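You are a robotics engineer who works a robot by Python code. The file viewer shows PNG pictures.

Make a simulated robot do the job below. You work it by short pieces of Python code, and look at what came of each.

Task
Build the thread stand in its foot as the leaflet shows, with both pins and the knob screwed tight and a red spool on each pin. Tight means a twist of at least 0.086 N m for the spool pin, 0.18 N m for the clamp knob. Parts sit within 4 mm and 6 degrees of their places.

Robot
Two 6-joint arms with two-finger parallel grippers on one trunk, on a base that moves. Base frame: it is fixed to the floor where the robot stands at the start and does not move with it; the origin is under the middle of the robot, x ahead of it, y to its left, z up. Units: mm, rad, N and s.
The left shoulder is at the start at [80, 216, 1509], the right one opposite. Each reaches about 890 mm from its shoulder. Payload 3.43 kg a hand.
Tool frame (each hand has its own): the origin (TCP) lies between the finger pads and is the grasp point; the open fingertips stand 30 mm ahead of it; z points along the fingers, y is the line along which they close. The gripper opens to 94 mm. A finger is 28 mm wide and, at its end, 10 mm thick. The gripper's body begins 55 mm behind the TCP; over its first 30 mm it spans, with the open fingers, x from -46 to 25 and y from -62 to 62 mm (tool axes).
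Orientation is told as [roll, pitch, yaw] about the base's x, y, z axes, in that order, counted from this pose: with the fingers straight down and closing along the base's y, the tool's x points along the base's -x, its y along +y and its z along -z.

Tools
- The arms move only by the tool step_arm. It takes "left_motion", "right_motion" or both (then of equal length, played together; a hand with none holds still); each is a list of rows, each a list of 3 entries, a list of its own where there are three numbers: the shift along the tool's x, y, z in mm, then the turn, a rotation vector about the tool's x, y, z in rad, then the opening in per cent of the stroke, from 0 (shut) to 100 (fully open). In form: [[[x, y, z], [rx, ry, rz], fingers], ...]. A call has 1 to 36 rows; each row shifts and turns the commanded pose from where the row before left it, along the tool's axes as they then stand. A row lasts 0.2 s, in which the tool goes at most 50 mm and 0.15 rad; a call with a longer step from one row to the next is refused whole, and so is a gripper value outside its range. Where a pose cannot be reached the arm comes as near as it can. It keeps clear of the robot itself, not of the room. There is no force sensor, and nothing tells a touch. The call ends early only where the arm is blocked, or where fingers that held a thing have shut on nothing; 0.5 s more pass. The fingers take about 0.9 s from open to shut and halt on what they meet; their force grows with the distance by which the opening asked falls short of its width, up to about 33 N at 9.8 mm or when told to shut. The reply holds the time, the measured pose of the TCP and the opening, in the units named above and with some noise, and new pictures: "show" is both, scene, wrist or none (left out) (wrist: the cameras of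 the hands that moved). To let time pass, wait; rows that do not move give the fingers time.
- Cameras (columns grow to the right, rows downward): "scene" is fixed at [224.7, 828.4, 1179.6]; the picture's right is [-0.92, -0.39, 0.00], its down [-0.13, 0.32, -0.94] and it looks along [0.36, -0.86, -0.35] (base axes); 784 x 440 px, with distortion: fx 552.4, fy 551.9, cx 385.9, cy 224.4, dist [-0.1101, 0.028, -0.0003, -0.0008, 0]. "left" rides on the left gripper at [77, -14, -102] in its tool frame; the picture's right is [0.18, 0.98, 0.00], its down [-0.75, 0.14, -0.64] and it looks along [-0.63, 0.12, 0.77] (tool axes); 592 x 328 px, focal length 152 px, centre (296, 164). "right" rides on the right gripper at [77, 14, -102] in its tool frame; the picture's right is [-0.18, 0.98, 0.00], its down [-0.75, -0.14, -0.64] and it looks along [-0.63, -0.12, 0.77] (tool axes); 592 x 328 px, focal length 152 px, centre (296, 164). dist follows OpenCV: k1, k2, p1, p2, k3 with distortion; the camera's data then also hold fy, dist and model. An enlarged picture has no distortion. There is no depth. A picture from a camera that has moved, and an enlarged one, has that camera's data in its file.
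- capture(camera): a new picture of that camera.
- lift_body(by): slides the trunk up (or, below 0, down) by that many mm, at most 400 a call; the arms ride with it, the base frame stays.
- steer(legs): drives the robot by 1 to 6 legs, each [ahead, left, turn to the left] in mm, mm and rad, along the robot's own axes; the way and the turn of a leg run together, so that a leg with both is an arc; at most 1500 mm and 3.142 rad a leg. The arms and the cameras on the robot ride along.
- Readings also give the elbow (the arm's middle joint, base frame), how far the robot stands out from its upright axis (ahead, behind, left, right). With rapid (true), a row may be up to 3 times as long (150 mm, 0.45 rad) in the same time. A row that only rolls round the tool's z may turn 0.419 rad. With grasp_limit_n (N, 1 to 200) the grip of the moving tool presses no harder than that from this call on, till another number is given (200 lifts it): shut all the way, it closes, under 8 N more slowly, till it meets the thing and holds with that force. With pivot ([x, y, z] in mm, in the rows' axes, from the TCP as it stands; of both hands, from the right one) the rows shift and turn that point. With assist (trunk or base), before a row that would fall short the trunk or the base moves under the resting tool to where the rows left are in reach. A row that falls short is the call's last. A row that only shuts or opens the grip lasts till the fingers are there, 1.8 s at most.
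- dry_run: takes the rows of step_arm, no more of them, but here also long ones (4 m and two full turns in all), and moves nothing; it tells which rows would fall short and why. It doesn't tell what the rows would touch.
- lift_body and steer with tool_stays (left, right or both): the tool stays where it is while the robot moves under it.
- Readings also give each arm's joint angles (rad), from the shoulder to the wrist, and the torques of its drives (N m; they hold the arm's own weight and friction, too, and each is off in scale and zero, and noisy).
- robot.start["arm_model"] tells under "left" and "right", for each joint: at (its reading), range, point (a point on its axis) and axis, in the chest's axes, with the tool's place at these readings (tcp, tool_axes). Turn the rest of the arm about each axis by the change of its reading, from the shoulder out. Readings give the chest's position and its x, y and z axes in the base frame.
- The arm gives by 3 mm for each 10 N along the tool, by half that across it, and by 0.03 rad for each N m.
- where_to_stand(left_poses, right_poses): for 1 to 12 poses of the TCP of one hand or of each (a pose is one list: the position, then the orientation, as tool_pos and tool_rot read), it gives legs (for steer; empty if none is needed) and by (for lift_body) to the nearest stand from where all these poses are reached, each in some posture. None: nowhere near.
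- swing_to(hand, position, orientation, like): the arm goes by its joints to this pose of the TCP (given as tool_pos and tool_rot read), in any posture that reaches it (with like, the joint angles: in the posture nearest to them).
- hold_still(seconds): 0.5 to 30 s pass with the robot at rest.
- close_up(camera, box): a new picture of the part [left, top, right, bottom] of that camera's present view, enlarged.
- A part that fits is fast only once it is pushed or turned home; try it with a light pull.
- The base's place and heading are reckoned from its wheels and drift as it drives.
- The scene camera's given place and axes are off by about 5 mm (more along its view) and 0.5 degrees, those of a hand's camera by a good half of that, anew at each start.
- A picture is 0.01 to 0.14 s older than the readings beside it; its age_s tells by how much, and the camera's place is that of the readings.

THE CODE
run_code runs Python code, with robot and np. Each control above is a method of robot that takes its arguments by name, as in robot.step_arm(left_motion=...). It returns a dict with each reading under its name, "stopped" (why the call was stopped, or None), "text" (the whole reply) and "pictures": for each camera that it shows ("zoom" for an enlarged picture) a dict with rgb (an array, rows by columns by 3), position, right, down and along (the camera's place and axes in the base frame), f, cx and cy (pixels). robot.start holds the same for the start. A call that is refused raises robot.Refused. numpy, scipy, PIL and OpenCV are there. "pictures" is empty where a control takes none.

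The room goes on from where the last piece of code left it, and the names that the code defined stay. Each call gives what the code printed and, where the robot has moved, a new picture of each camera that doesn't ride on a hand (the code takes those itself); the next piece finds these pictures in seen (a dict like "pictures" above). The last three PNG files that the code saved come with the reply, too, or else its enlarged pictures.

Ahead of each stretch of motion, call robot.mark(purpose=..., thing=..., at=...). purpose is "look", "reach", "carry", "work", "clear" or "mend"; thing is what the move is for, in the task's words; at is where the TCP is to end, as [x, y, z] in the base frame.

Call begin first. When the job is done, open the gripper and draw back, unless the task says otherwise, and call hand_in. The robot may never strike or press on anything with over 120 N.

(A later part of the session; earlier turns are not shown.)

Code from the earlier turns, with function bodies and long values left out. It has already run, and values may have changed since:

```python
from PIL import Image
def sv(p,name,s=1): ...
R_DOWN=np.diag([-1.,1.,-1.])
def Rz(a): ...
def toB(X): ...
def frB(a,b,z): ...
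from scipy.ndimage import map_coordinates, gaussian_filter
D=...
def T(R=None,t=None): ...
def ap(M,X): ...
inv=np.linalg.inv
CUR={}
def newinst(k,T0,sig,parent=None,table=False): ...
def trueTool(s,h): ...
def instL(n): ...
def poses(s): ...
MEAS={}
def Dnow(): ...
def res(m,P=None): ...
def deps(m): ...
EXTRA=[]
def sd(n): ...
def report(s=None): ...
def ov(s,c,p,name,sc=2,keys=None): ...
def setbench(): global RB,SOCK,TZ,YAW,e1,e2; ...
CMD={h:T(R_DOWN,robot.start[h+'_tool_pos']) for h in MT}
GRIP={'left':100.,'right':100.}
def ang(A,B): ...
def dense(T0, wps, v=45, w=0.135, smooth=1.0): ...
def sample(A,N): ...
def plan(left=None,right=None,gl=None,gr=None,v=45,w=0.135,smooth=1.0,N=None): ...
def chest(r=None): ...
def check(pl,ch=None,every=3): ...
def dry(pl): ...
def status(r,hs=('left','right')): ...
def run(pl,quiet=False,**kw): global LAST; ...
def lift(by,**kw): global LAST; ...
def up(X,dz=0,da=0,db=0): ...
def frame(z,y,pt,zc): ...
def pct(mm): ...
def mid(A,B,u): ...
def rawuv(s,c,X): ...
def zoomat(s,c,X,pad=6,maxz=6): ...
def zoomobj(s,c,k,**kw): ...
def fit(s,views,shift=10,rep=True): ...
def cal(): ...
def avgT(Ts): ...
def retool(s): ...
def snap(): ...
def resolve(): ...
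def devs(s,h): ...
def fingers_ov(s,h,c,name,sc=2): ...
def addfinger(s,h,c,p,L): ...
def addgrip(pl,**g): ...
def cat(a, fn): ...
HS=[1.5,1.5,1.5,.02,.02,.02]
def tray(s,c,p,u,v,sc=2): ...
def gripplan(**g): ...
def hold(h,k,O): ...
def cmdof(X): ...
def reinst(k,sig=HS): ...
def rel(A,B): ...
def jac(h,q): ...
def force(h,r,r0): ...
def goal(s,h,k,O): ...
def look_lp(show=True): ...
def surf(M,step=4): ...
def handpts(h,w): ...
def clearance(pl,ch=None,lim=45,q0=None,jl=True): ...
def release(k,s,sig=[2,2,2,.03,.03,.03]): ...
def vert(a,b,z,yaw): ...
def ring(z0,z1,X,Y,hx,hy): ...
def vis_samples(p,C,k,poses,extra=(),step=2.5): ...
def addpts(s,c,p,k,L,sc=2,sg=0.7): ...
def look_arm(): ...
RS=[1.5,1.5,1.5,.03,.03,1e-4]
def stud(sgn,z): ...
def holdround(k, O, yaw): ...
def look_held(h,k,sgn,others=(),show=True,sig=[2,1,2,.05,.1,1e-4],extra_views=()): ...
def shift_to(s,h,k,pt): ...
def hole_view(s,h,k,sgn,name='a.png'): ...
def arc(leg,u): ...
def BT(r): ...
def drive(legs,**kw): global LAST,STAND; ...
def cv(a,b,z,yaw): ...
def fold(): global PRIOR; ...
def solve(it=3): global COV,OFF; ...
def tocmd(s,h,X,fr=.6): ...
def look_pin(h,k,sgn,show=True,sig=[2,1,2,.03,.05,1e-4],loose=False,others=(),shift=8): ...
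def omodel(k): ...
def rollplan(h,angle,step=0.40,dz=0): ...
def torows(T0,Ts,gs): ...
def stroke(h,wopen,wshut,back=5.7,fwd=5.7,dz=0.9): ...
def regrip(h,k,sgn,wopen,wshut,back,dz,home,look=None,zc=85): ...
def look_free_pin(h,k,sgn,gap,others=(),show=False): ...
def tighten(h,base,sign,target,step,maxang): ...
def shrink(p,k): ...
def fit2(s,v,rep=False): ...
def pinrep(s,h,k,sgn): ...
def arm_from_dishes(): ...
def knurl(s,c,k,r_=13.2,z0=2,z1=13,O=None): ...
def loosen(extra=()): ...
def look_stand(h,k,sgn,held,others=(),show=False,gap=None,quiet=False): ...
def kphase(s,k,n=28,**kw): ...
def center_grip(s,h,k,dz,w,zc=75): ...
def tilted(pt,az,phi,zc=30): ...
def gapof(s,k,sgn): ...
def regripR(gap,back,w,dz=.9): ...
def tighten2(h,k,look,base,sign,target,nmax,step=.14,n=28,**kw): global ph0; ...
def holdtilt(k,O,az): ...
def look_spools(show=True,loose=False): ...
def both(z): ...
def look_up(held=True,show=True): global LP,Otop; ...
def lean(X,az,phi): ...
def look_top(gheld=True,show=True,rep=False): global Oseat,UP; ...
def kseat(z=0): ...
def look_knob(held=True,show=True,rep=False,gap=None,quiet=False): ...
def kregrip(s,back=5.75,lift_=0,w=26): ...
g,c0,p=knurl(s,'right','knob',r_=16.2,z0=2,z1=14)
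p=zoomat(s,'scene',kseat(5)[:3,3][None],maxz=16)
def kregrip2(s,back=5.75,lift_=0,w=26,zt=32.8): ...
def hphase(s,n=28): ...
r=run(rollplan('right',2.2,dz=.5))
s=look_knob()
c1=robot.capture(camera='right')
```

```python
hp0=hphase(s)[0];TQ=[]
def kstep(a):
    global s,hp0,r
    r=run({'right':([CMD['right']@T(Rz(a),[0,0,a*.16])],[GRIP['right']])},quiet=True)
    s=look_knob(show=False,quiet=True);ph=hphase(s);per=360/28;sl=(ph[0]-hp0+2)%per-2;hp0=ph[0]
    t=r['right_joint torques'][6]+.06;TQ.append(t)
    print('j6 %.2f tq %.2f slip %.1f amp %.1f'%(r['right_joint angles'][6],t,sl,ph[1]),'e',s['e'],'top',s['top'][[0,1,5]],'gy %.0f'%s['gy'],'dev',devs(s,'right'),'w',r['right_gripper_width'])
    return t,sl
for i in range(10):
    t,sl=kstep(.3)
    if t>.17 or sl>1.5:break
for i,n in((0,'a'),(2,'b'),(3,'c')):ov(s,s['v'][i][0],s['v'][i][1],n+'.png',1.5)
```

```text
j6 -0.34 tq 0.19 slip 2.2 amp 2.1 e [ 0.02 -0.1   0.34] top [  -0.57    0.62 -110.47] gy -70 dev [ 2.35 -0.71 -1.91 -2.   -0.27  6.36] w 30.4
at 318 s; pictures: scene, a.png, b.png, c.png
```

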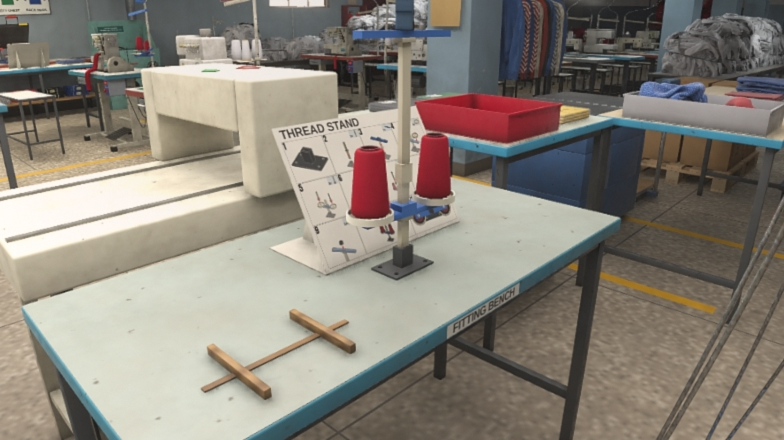

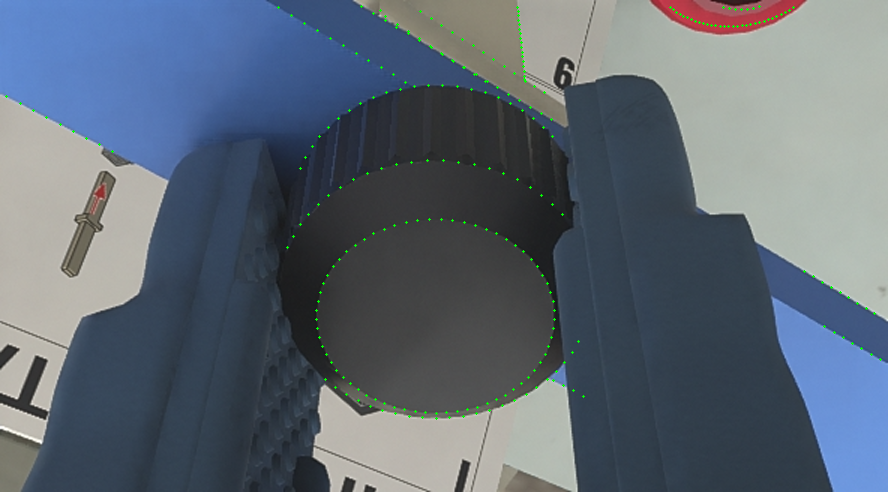

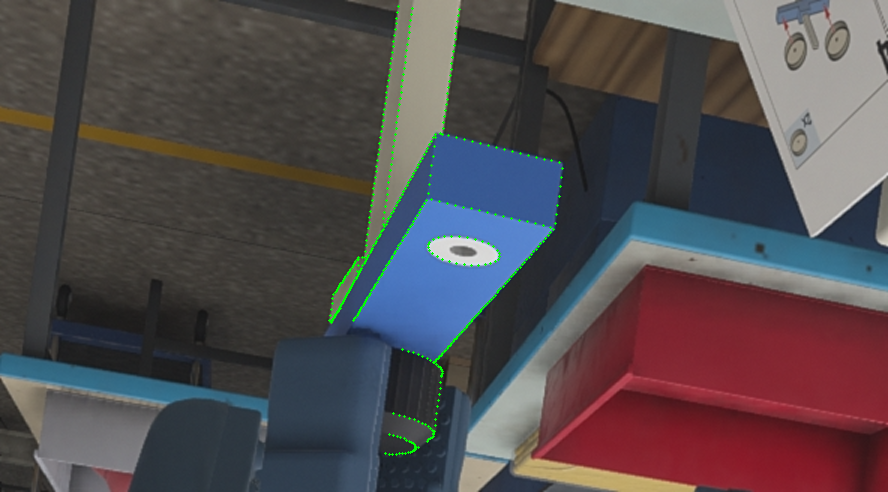

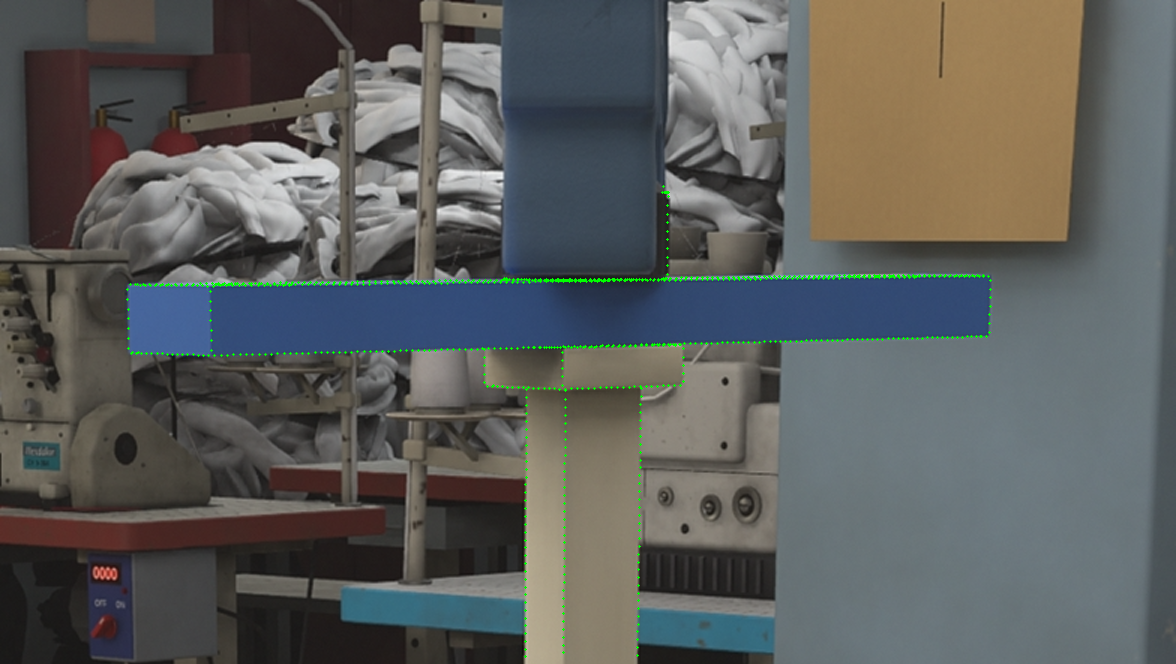

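```python
stall=0
for i in range(5):
    t,sl=kstep(.14)
    stall=stall+1 if sl>4.5 else 0
    if (t>.36 and TQ[-2]>.25) or t>.45 or stall>=2:break
for i,n in((0,'a'),(2,'b'),(3,'c')):ov(s,s['v'][i][0],s['v'][i][1],n+'.png',1.5)
```

```text
j6 -0.21 tq 0.36 slip 0.7 amp 1.8 e [-0.01 -0.05  0.3 ] top [  -0.31   -0.32 -119.48] gy -82 dev [ 1.77 -1.24 -2.34  0.1  -0.88 10.1 ] w 30.4
j6 -0.07 tq 0.37 slip 6.8 amp 1.9 e [-0.01  0.04  0.27] top [  -1.09   -0.88 -123.52] gy -84 dev [ 1.46 -0.99 -2.3  -0.85 -0.95 11.62] w 30.0
at 319 s; pictures: scene, a.png, b.png, c.png
```

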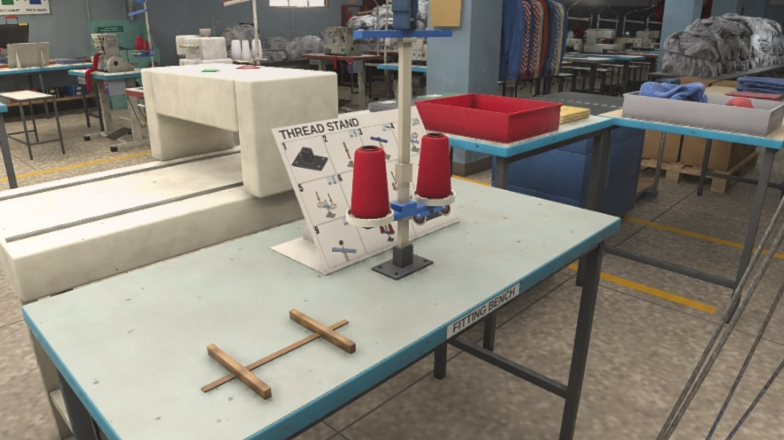

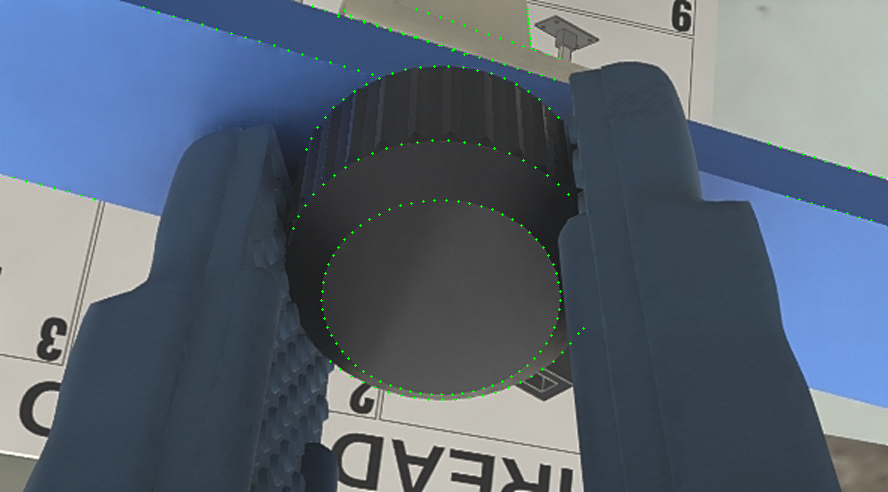

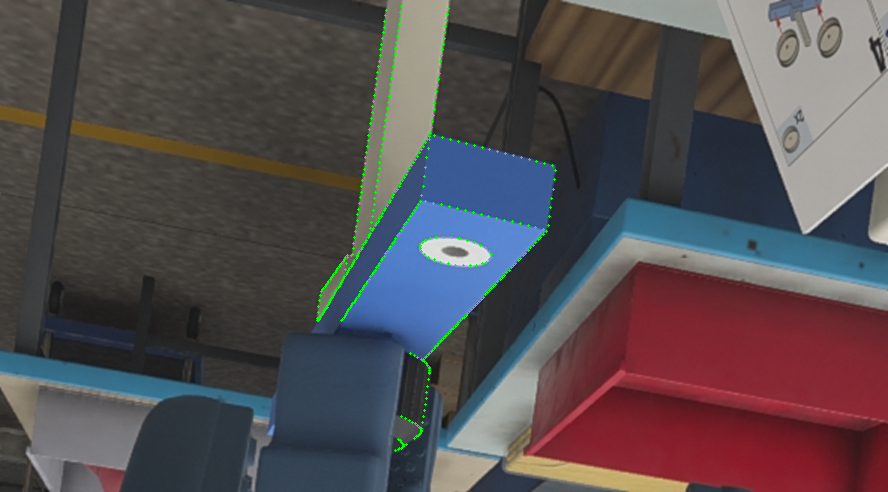

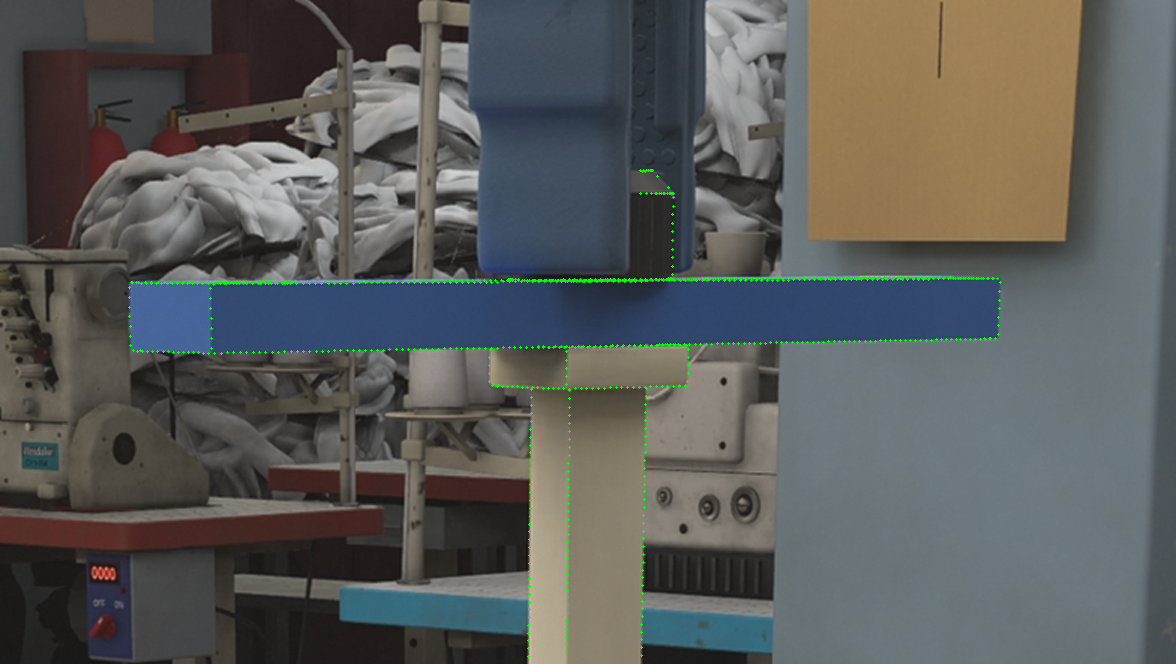

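```python
def srep(s):
    F=instL(CUR['foot'])
    a,b=instL(CUR['dish1'])[:3,3],instL(CUR['dish2'])[:3,3];pa,pb=ap(inv(F),a),ap(inv(F),b)
    print('dishes',pa,pb,'yaw %.0f'%(1e3*np.arctan2(-(pa-pb)[0],(pa-pb)[1])),'arm',rel(F,instL(CUR['arm'])),'lp',rel(F,instL(CUR['lp'])))
srep(s)
def kturn(a):
    global s,hp0,r
    r=run({'right':([CMD['right']@T(Rz(a*u)) for u in(.25,.7,1)],[GRIP['right']]*3)},quiet=True)
    s=look_knob(show=False,quiet=True);ph=hphase(s);per=360/28;sl=(ph[0]-hp0+6)%per-6;hp0=ph[0]
    print('tq %.2f slip %.1f'%(r['right_joint torques'][6]+.06,sl),'e',s['e'],'top',s['top'],'gy %.0f'%s['gy'],'dev',devs(s,'right'));srep(s)
def pre_rot(k,a):
    O=instL(CUR[k]);newinst(k,O@T(Rz(a)),HS)
pre_rot('up',.11);pre_rot('guide',.11)
robot.mark(purpose='work',thing='thread stand',at=[float(x) for x in CMD['right'][:3,3]])
kturn(-.135)
for i,n in((1,'a'),(4,'b'),(3,'c')):ov(s,s['v'][i][0],s['v'][i][1],n+'.png',1.5)
```

```text
dishes [  2.67  86.05 122.35] [ -4.62 -84.93 122.37] yaw -43 arm [  0.15  -0.79 110.08   2.28  11.26 -41.2 ] lp [  0.1   -0.19   5.47   0.24  -1.28 -71.82]
tq 0.04 slip 0.4 e [-0.08 -0.09  0.28] top [ -1.51  -0.43 447.     1.73  -3.91  -6.36] gy 38 dev [ 1.87 -1.06 -1.97 -1.24 -1.89 -1.07]
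dishes [  1.55  85.58 121.87] [ -2.99 -85.2  122.4 ] yaw -27 arm [  0.03  -0.76 110.06  -2.79  10.5  -32.88] lp [  0.04  -0.21   5.49  -1.49  -2.84 -42.34]
at 320 s; pictures: scene, a.png, b.png, c.png
```

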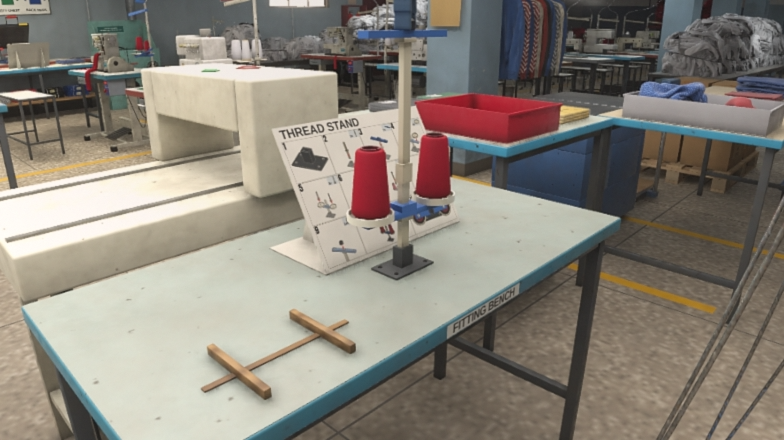

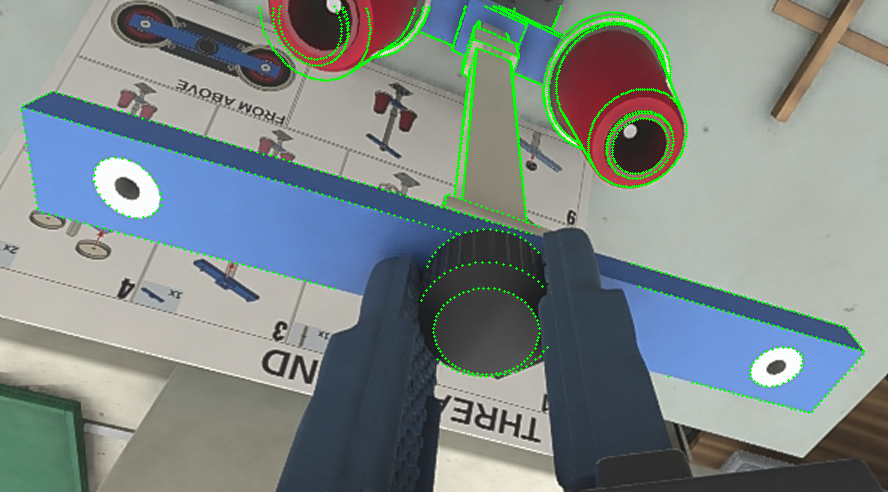

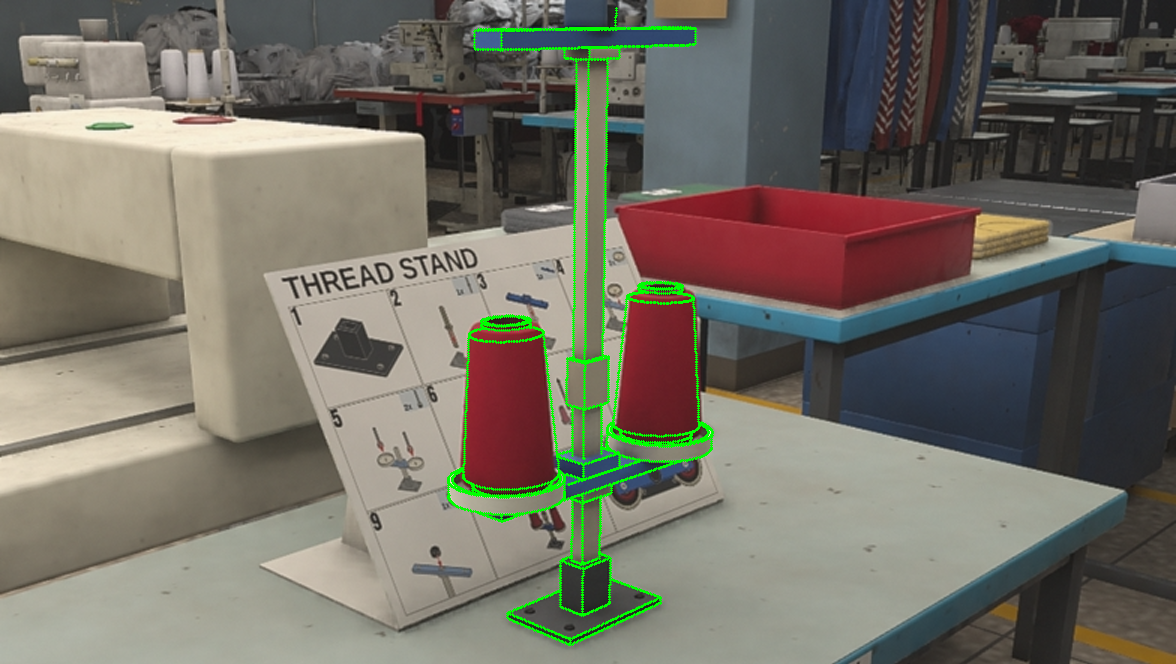

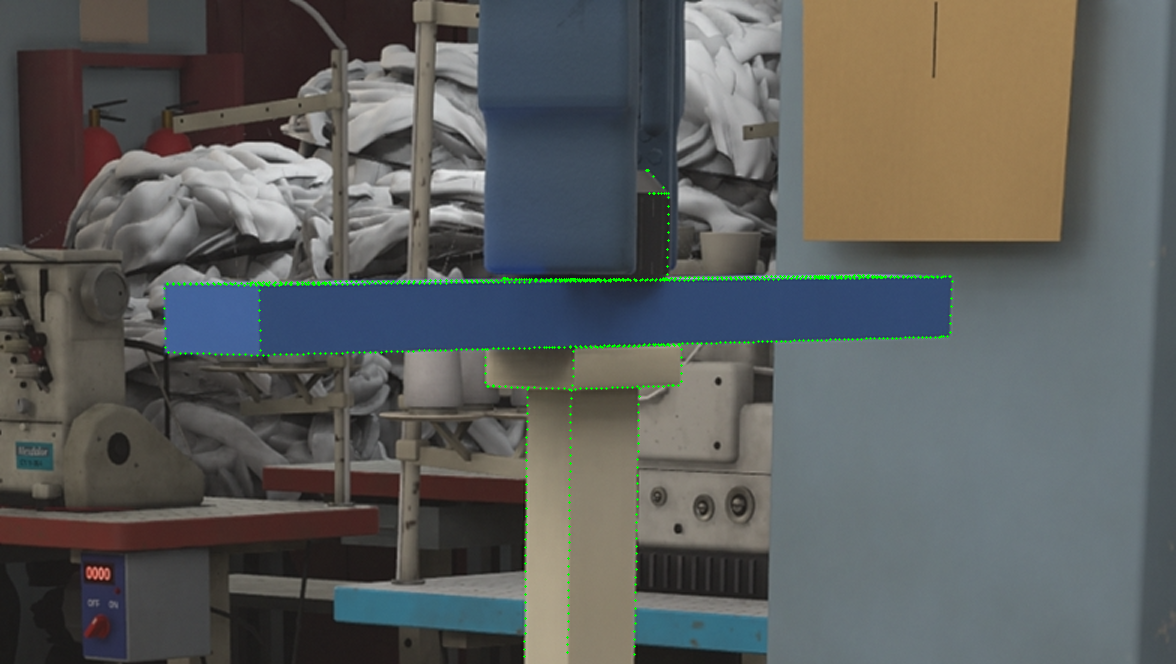

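```python
def full(held=True,show=True):
    reinst('up',[2,2,.5,.02,.02,.05]);reinst('guide',[5,5,1,.03,.03,.08]);loosen();MEAS.clear();EXTRA.clear()
    for k,sg in(('spool1',-1),('spool2',1)):newinst(k,stud(sg,15),[3,3,1,.02,.02,1e-4])
    for k,sg in(('pinR',-1),('pinL',1)):newinst(k,stud(sg,15),[1,1,1,.01,.01,1e-4])
    if held:reinst('knob',[2,1,1.5,.03,.04,1e-4])
    else:newinst('knob',kseat(.2),[5,5,2,.03,.03,1e-4])
    s=snap();top=ap(instL(CUR['up']),[[0,0,255],[0,0,300]])
    nu,ng,nl=CUR['up'],CUR['guide'],CUR['lp']
    EXTRA.append(([nu,ng],lambda:rel(instL(nu)@T(t=[0,0,D['uc1']+.1]),instL(ng))/[.3,.3,.2,8,10,40]))
    EXTRA.append(([nu,nl],lambda:rel(instL(nl)@T(t=[0,0,D['lpl']-30.3]),instL(nu))/[.3,.3,.2,20,20,40]))
    low=['foot','lp','arm','dish1','dish2','up','spool1','spool2']
    v=[('right',zoomobj(s,'right',['spool1','spool2','dish1','dish2']),low),('right',zoomobj(s,'right',['guide']),['up','knob','guide']),
       ('left',zoomobj(s,'left','guide'),['up','guide','knob']),('scene',zoomat(s,'scene',top),['up','guide','knob']),
       ('scene',zoomobj(s,'scene',['spool1','spool2','arm']),low),('scene',zoomobj(s,'scene',['foot','arm']),low),('left',zoomobj(s,'left',['spool1','spool2']),low)]
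    fit2(s,v,False);fit2(s,v,False);s['v']=v;P=poses(s);F=P['foot']
    nom=dict(lp=(0,100),arm=(0,6),dish1=(85,6),dish2=(-85,6),spool2=(85,60),spool1=(-85,60),up=(0,140),guide=(0,6),knob=(0,10))
    for k,(y,zc) in nom.items():
        O=inv(F)@P[k];print(f'{k:7s} base',O[:3,3]-[0,y,0],'mid',(ap(O,[0,0,zc])-[0,y,0])[:2],'tilt',1e3*O[:2,2],'yaw %.0f'%rel(F,P[k])[5] if k in('lp','arm','up','guide') else '')
    if show:
        for i,n in((0,'a'),(4,'b'),(6,'c')):
            if v[i][1] is not None:ov(s,v[i][0],v[i][1],n+'.png',2 if i!=4 else 1.5)
    return s
s=full()
```

```text
lp      base [-0.08 -0.01  5.4 ] mid [-0.37  0.14] tilt [-2.88  1.48] yaw -34
arm     base [ -0.42   0.25 110.46] mid [-0.43  0.25] tilt [-2.32  1.56] yaw -30
dish1   base [  1.73   0.73 122.04] mid [1.71 0.74] tilt [-2.69  1.05] 
dish2   base [ -3.23  -0.19 122.25] mid [-3.26 -0.18] tilt [-5.47  0.77] 
spool2  base [  1.65  -0.32 125.23] mid [ 1.44 -0.32] tilt [-3.51 -0.03] 
spool1  base [ -2.06  -0.38 125.27] mid [-2.21 -0.33] tilt [-2.54  0.96] 
up      base [ -0.47   0.03 175.12] mid [-1.03 -0.18] tilt [-4.05 -1.47] yaw -4
guide   base [ -1.59  -0.48 435.16] mid [-1.61 -0.49] tilt [-2.87 -2.83] yaw 38
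knob    base [ -1.58  -0.32 447.31] mid [-1.65 -0.32] tilt [-6.79  0.3 ]
at 320 s; pictures: a.png, b.png, c.png
```

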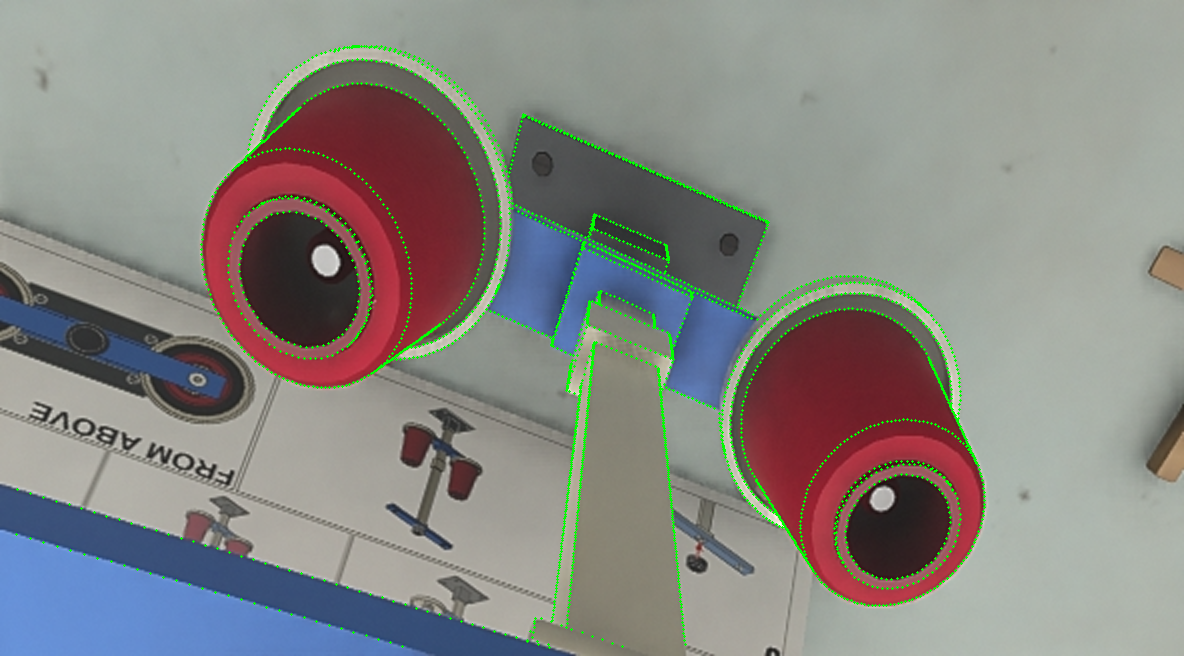

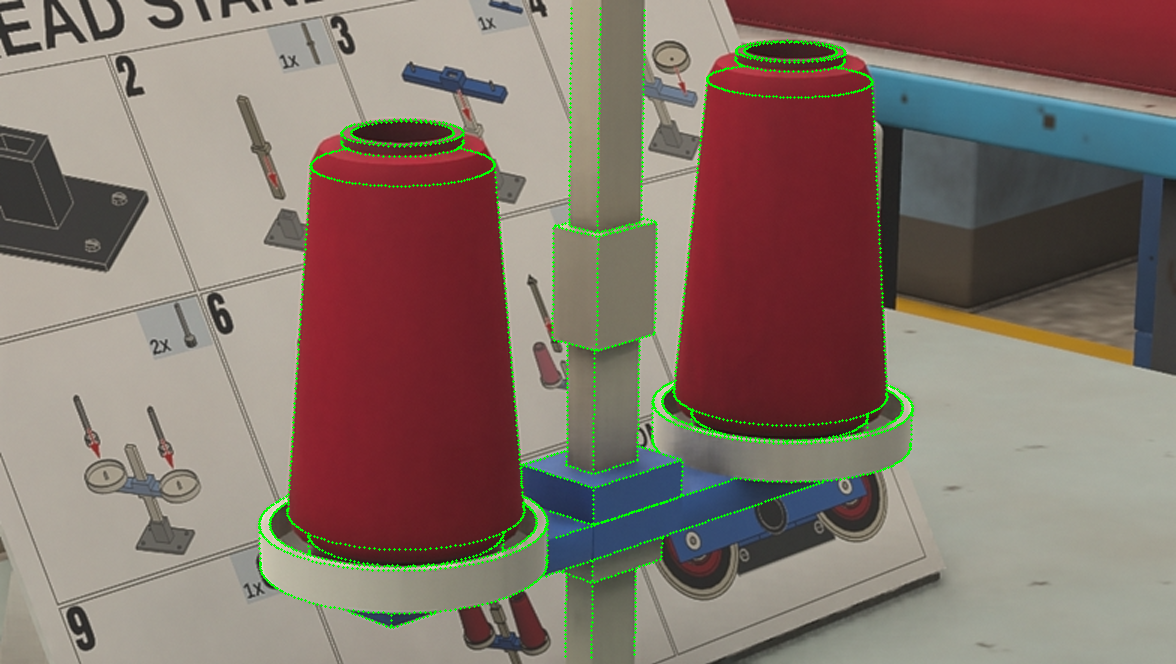

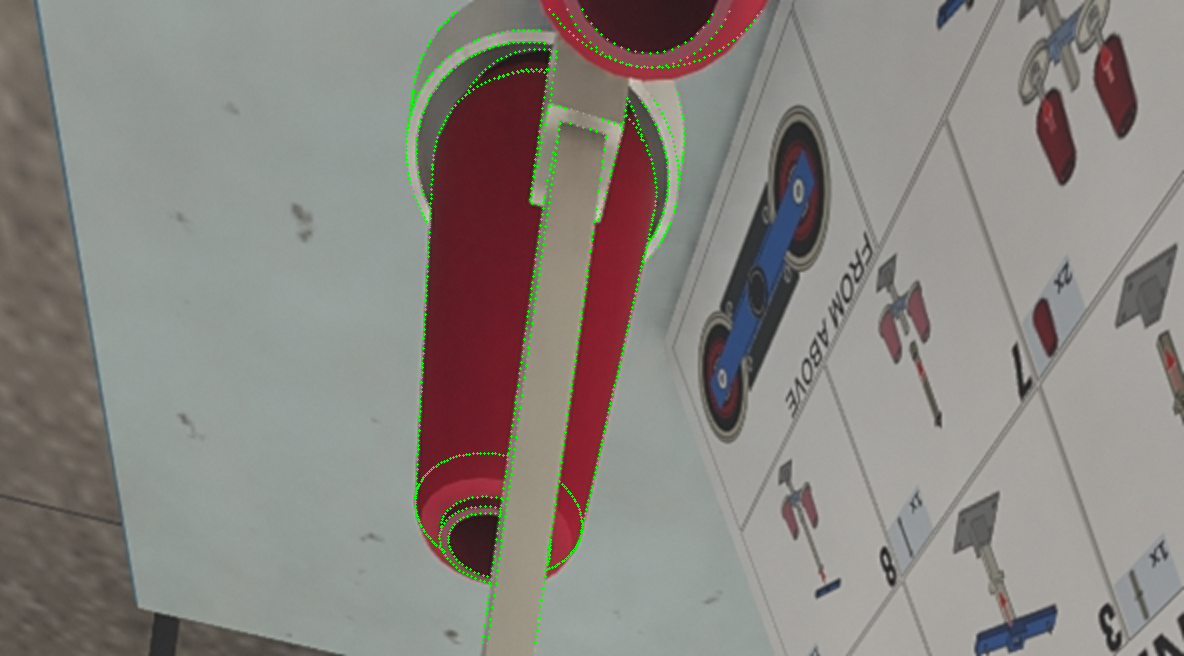

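```python
hp0=hphase(s)[0]
X0=CMD['right'].copy()
r=run({'right':([up(X0,0,1.3*u,.3*u)@T(Rz(-.042*u)) for u in(.3,.75,1)],[GRIP['right']]*3)})
pre_rot('up',.04);pre_rot('guide',.04);pre_rot('arm',.03);pre_rot('lp',.03)
s=full(show=False);print(hp0,hphase(s)[:2])
for i,n in((0,'a'),(1,'b')):ov(s,s['v'][i][0],s['v'][i][1],n+'.png',1.5)
```

```text
right: t=321.0 B=[  -2.64   -0.32 1199.1 ] dev=[ 2.01 -0.39 -2.54] drot=[-3.1   3.63 -4.87] w=30.0 q=[-0.33  1.03  0.82  0.   -1.85 -0.23] tq=[ 0.46 22.26  4.11  0.23  0.15 -0.08]
  chest [-64.7, 147.0, 1507.3] stopped: None
lp      base [-0.01  0.04  5.37] mid [0.13 0.14] tilt [1.32 0.97] yaw 7
arm     base [ -0.03   0.33 110.5 ] mid [-0.03  0.34] tilt [0.33 0.76] yaw 7
dish1   base [ -1.08   0.8  122.1 ] mid [-1.07  0.8 ] tilt [0.69 0.93] 
dish2   base [  0.5   -0.15 122.24] mid [ 0.49 -0.15] tilt [-1.54 -0.09] 
spool2  base [ -1.01  -0.32 125.38] mid [-1.01 -0.28] tilt [-0.03  0.58] 
spool1  base [  1.72  -0.21 125.44] mid [ 1.74 -0.18] tilt [0.42 0.54] 
up      base [  0.22   0.14 175.1 ] mid [0.16 0.12] tilt [-0.44 -0.11] yaw 42
guide   base [  0.17  -0.01 435.11] mid [ 0.19 -0.01] tilt [ 3.13 -1.15] yaw 78
knob    base [  0.16   0.47 447.18] mid [0.21 0.35] tilt [  4.94 -11.61] 
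-2.3 (-0.3, 1.93)
at 321 s; pictures: scene, a.png, b.png
```

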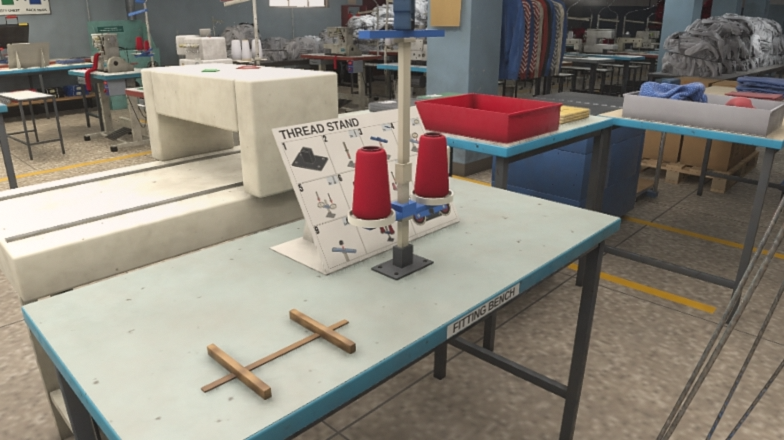

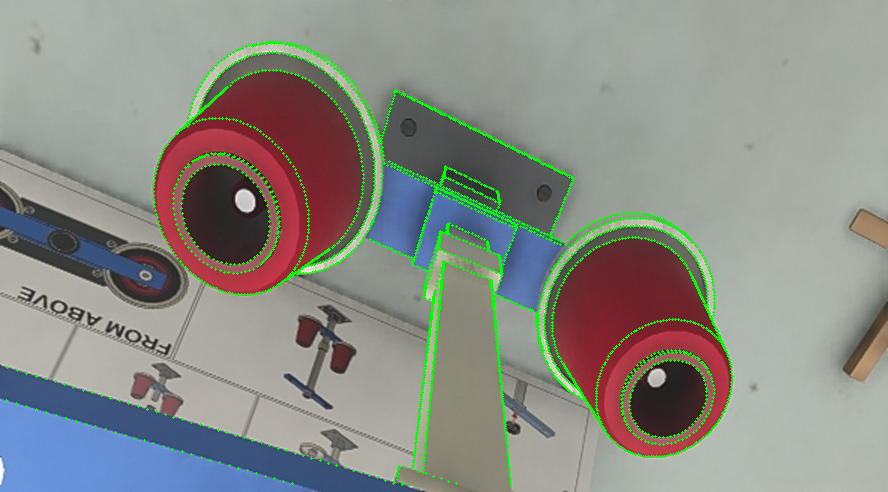

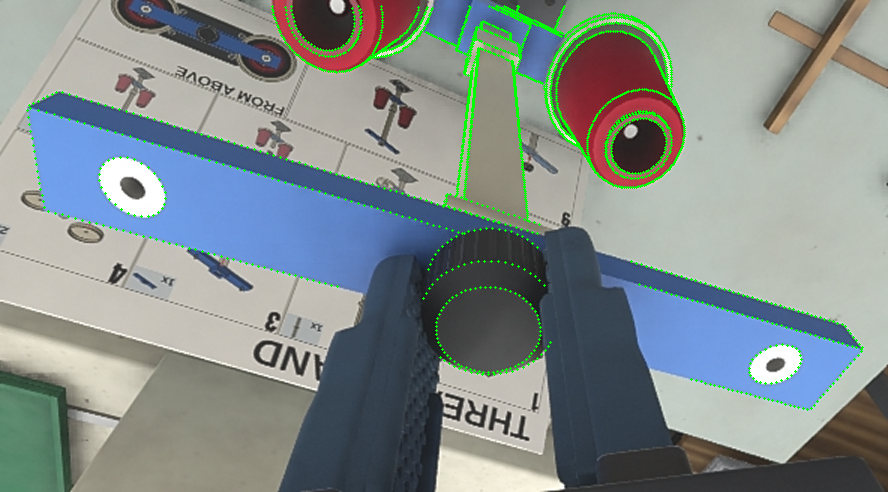

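```python
X0=CMD['right'].copy()
r=run({'right':([X0@T(Rz(.064*u)) for u in(.3,.75,1)],[GRIP['right']]*3)})
pre_rot('up',-.058);pre_rot('guide',-.058)
s=full(show=False)
for i,n in((0,'a'),(1,'b'),(3,'c')):ov(s,s['v'][i][0],s['v'][i][1],n+'.png',1.5)
X0=CMD['right'].copy()
eR=lean(up(X0,40,-70,-200),0,22);eL2=up(CMD['left'],-10,-40,90)
pl=cat(gripplan(right=pct(70)),lambda:plan(right=[(up(X0,36),16),eR],left=[eL2],gr=pct(70),gl=pct(70)))
clearance(pl,lim=60);d=dry(pl)
```

```text
right: t=322.2 B=[  -2.23   -0.27 1199.1 ] dev=[ 2.42 -0.34 -2.54] drot=[-2.93  0.01  0.14] w=30.0 q=[-0.33  1.03  0.82  0.   -1.85 -0.17] tq=[ 0.92 23.55  4.91  0.24  0.18 -0.04]
  chest [-64.7, 146.9, 1507.3] stopped: None
lp      base [-0.    0.07  5.37] mid [0.46 0.29] tilt [4.65 2.14] yaw 1
arm     base [  0.31   0.5  110.41] mid [0.35 0.5 ] tilt [5.15 0.06] yaw 6
dish1   base [ -0.58   0.95 122.01] mid [-0.56  0.96] tilt [4.65 1.78] 
dish2   base [  0.77   0.01 122.34] mid [0.78 0.01] tilt [2.14 1.28] 
spool2  base [ -0.42  -0.13 125.35] mid [-0.33 -0.13] tilt [ 1.53 -0.01] 
spool1  base [  2.08  -0.11 125.46] mid [ 2.22 -0.08] tilt [2.41 0.51] 
up      base [  0.94   0.43 175.11] mid [0.64 0.36] tilt [-2.18 -0.48] yaw -23
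guide   base [  0.34   0.19 435.11] mid [0.38 0.18] tilt [ 5.85 -2.05] yaw 18
knob    base [  0.32   0.37 447.35] mid [0.29 0.4 ] tilt [-2.7   3.23] 
left 10 rows ikerr 28.5 qmin [ 0.25  0.9   0.95  0.95 -2.01 -1.57] qmax [ 0.4   0.92  1.04  0.96 -1.98 -1.42] qend [ 0.4   0.91  0.95  0.95 -2.01 -1.57]
right 10 rows ikerr 17.3 qmin [-0.33  0.54  0.85 -0.04 -2.01 -0.48] qmax [-0.02  1.04  1.86  0.   -1.87 -0.17] qend [-0.02  0.54  1.86 -0.01 -2.01 -0.48]
r.knob-up 2@1; r.knob-guide 2@0; r.fingers-guide 4@0; r.fingers-up 21@0
left hand would fall short: row 5, 6, 7, 8, 9 (row 5: joint 5 at its end (1 is at the shoulder); short by 10.0 mm and 0.0 rad; no clear posture reaches the last pose from here; it does with the base 0.0 mm ahead and 200.0 to the left; it does with the tool turned by [-0.052, -0.157, 0.209] rad about the base axes; with assist the robot looks for a place from which the rows are in reach)
right hand would fall short: row 6, 7, 8, 9, 10 (row 6: joint 5 at its end (1 is at the shoulder); short by 32.0 mm and 0.052 rad; no clear posture reaches the last pose from here; it does with the base 0.0 mm ahead and 100.0 to the left; it does with the tool turned by [-0.244, -0.035, -0.087] rad about the base axes; with assist the robot looks for a place from which the rows are in reach)
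at 322 s; pictures: scene, a.png, b.png, c.png
```

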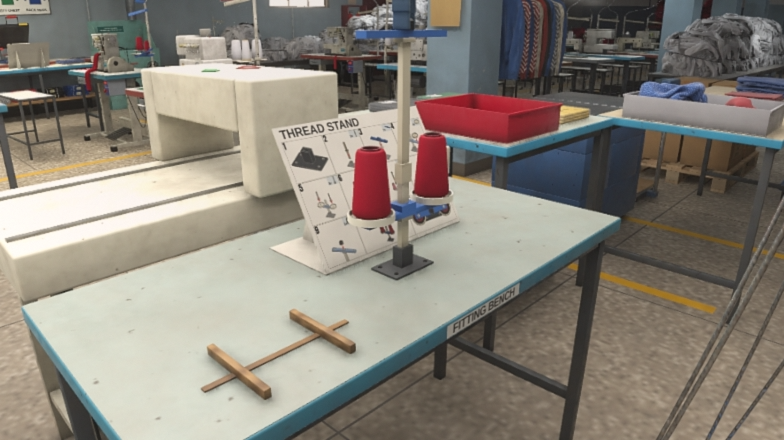

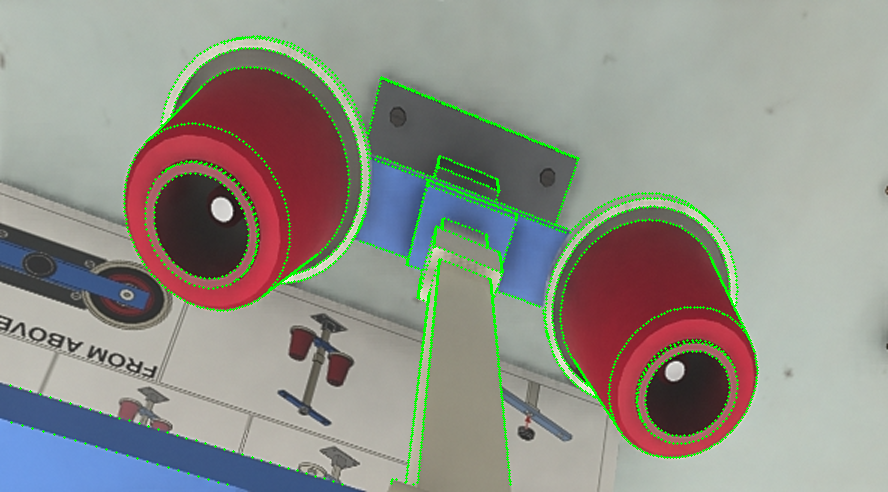

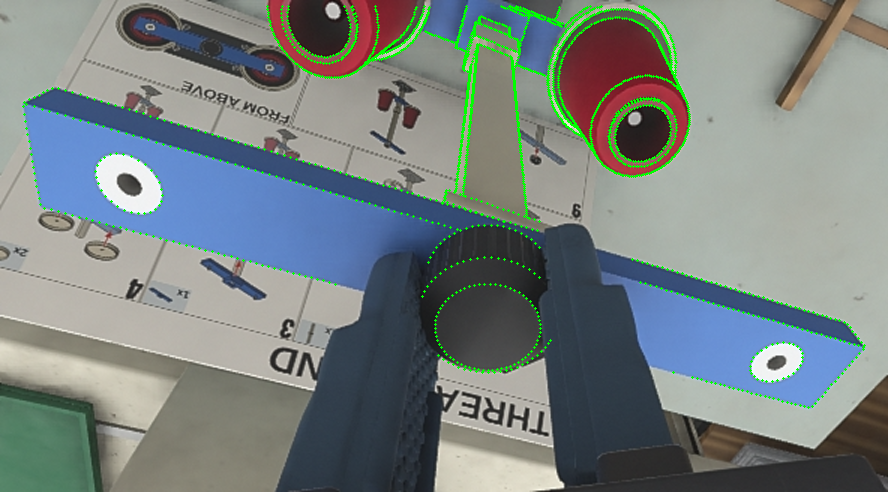

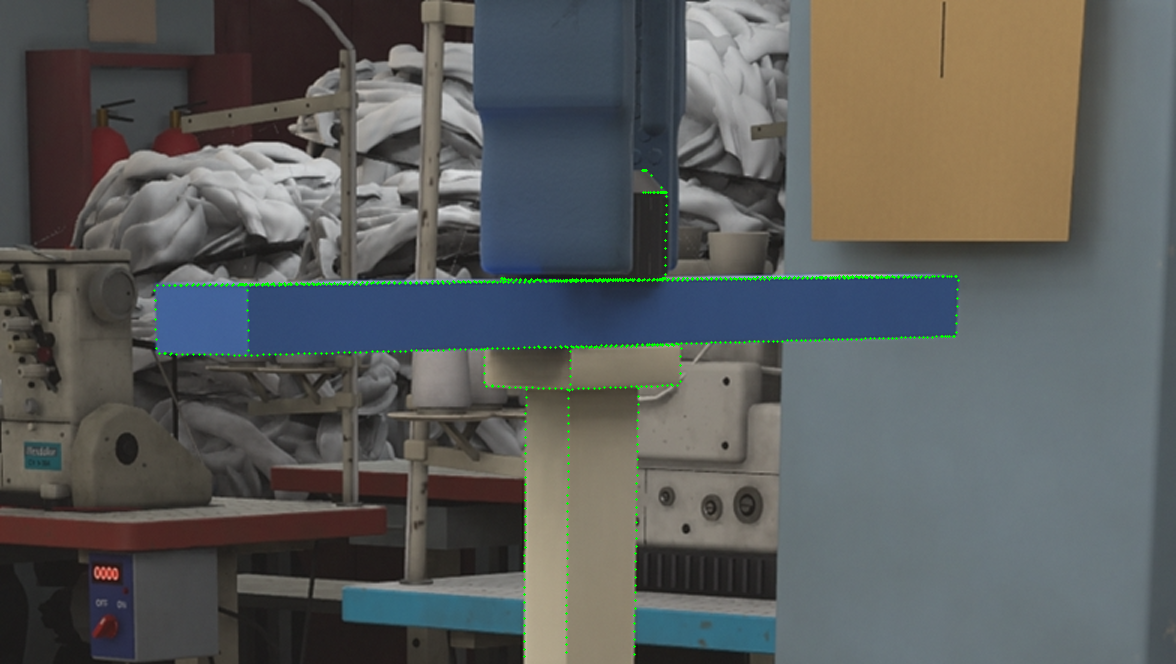

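```python
sv_k=CUR['knob'];newinst('knob',kseat(.2),RS)
eR=lean(up(X0,40,-90,-170),5,38);eL2=cmdof(tilted(frB(-70,270,1225),-45,48))
pl=cat(gripplan(right=pct(46)),lambda:plan(right=[(up(X0,33),15),lean(up(X0,40,-15,-35),15,15),eR],left=[eL2],gr=90,gl=90))
pl['right'][1][1]=pl['right'][1][2]=pct(46)
clearance(pl,lim=60);d=dry(pl)
for X in pl['right'][0][:8]:print(toB(X[:3,3]))
assert 'every row' in d['text']
robot.mark(purpose='clear',thing='clamp knob',at=[float(x) for x in eR[:3,3]])
r=run(pl)
s=full(False,False)
sv(zoomobj(s,'scene',['foot','up','knob','guide'],pad=10),'a.png',1.6);sv(s['v'][3][1],'b.png',1.5);ov(s,'right',s['pic']['right'],'c.png',2)
```

```text
left 11 rows ikerr 0.0 qmin [ 0.25  0.46  1.02  0.79 -1.98 -1.42] qmax [ 0.38  0.92  1.84  0.96 -1.81 -0.79] qend [ 0.38  0.46  1.84  0.79 -1.81 -0.79]
right 11 rows ikerr 0.0 qmin [-0.33  0.36  0.85 -0.03 -1.96 -0.42] qmax [-0.07  1.03  2.1   0.   -1.8  -0.17] qend [-0.07  0.36  2.1   0.   -1.8  -0.42]
r.fingers-guide 4@0; r.fingers-knob 5@0; r.fingers-up 12@0
every row is in reach
[  -4.66    0.06 1201.64]
[  -4.66    0.06 1205.71]
[  -4.66    0.06 1217.6 ]
[  -5.34   -1.53 1230.21]
[  -9.91  -12.2  1237.07]
[ -17.63  -29.62 1240.18]
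[ -31.92  -56.95 1241.6 ]
[ -51.58  -92.39 1241.64]
left: t=325.3 B=[ -85.11  287.05 1244.3 ] dev=[ 3.82  2.52 -1.19] drot=[-6.19  1.53  6.74] w=85.1 q=[ 0.39  0.47  1.83  0.79 -1.8  -0.79] tq=[ 1.57 16.67  7.61  0.41  0.84 -0.11]
right: t=325.3 B=[ -94.7  -171.05 1239.7 ] dev=[-0.04 -1.11 -1.94] drot=[-2.88  0.96  0.37] w=85.3 q=[-0.07  0.35  2.1   0.01 -1.79 -0.42] tq=[ 0.97 13.49  3.24  0.09  0.72 -0.01]
  chest [-64.5, 147.4, 1507.3] stopped: None
lp      base [0.01 0.14 5.32] mid [0.18 0.02] tilt [ 1.67 -1.28] yaw 0
arm     base [ -0.01   0.23 110.47] mid [-0.02  0.23] tilt [-0.89  0.55] yaw 6
dish1   base [ -1.     0.75 122.12] mid [-1.    0.75] tilt [0.31 0.37] 
dish2   base [  0.25  -0.09 122.18] mid [ 0.24 -0.09] tilt [-1.19 -0.95] 
spool2  base [ -0.98  -0.37 125.35] mid [-0.96 -0.39] tilt [ 0.35 -0.44] 
spool1  base [  1.37  -0.1  125.36] mid [ 1.45 -0.17] tilt [ 1.43 -1.1 ] 
up      base [  0.3    0.15 175.03] mid [0.34 0.3 ] tilt [0.29 1.05] yaw -16
guide   base [  0.24   0.4  435.1 ] mid [0.24 0.4 ] tilt [-0.23  0.79] yaw 17
knob    base [  0.09   0.48 447.3 ] mid [0.06 0.53] tilt [-2.76  5.44]
at 325 s; pictures: scene, a.png, b.png, c.png
```

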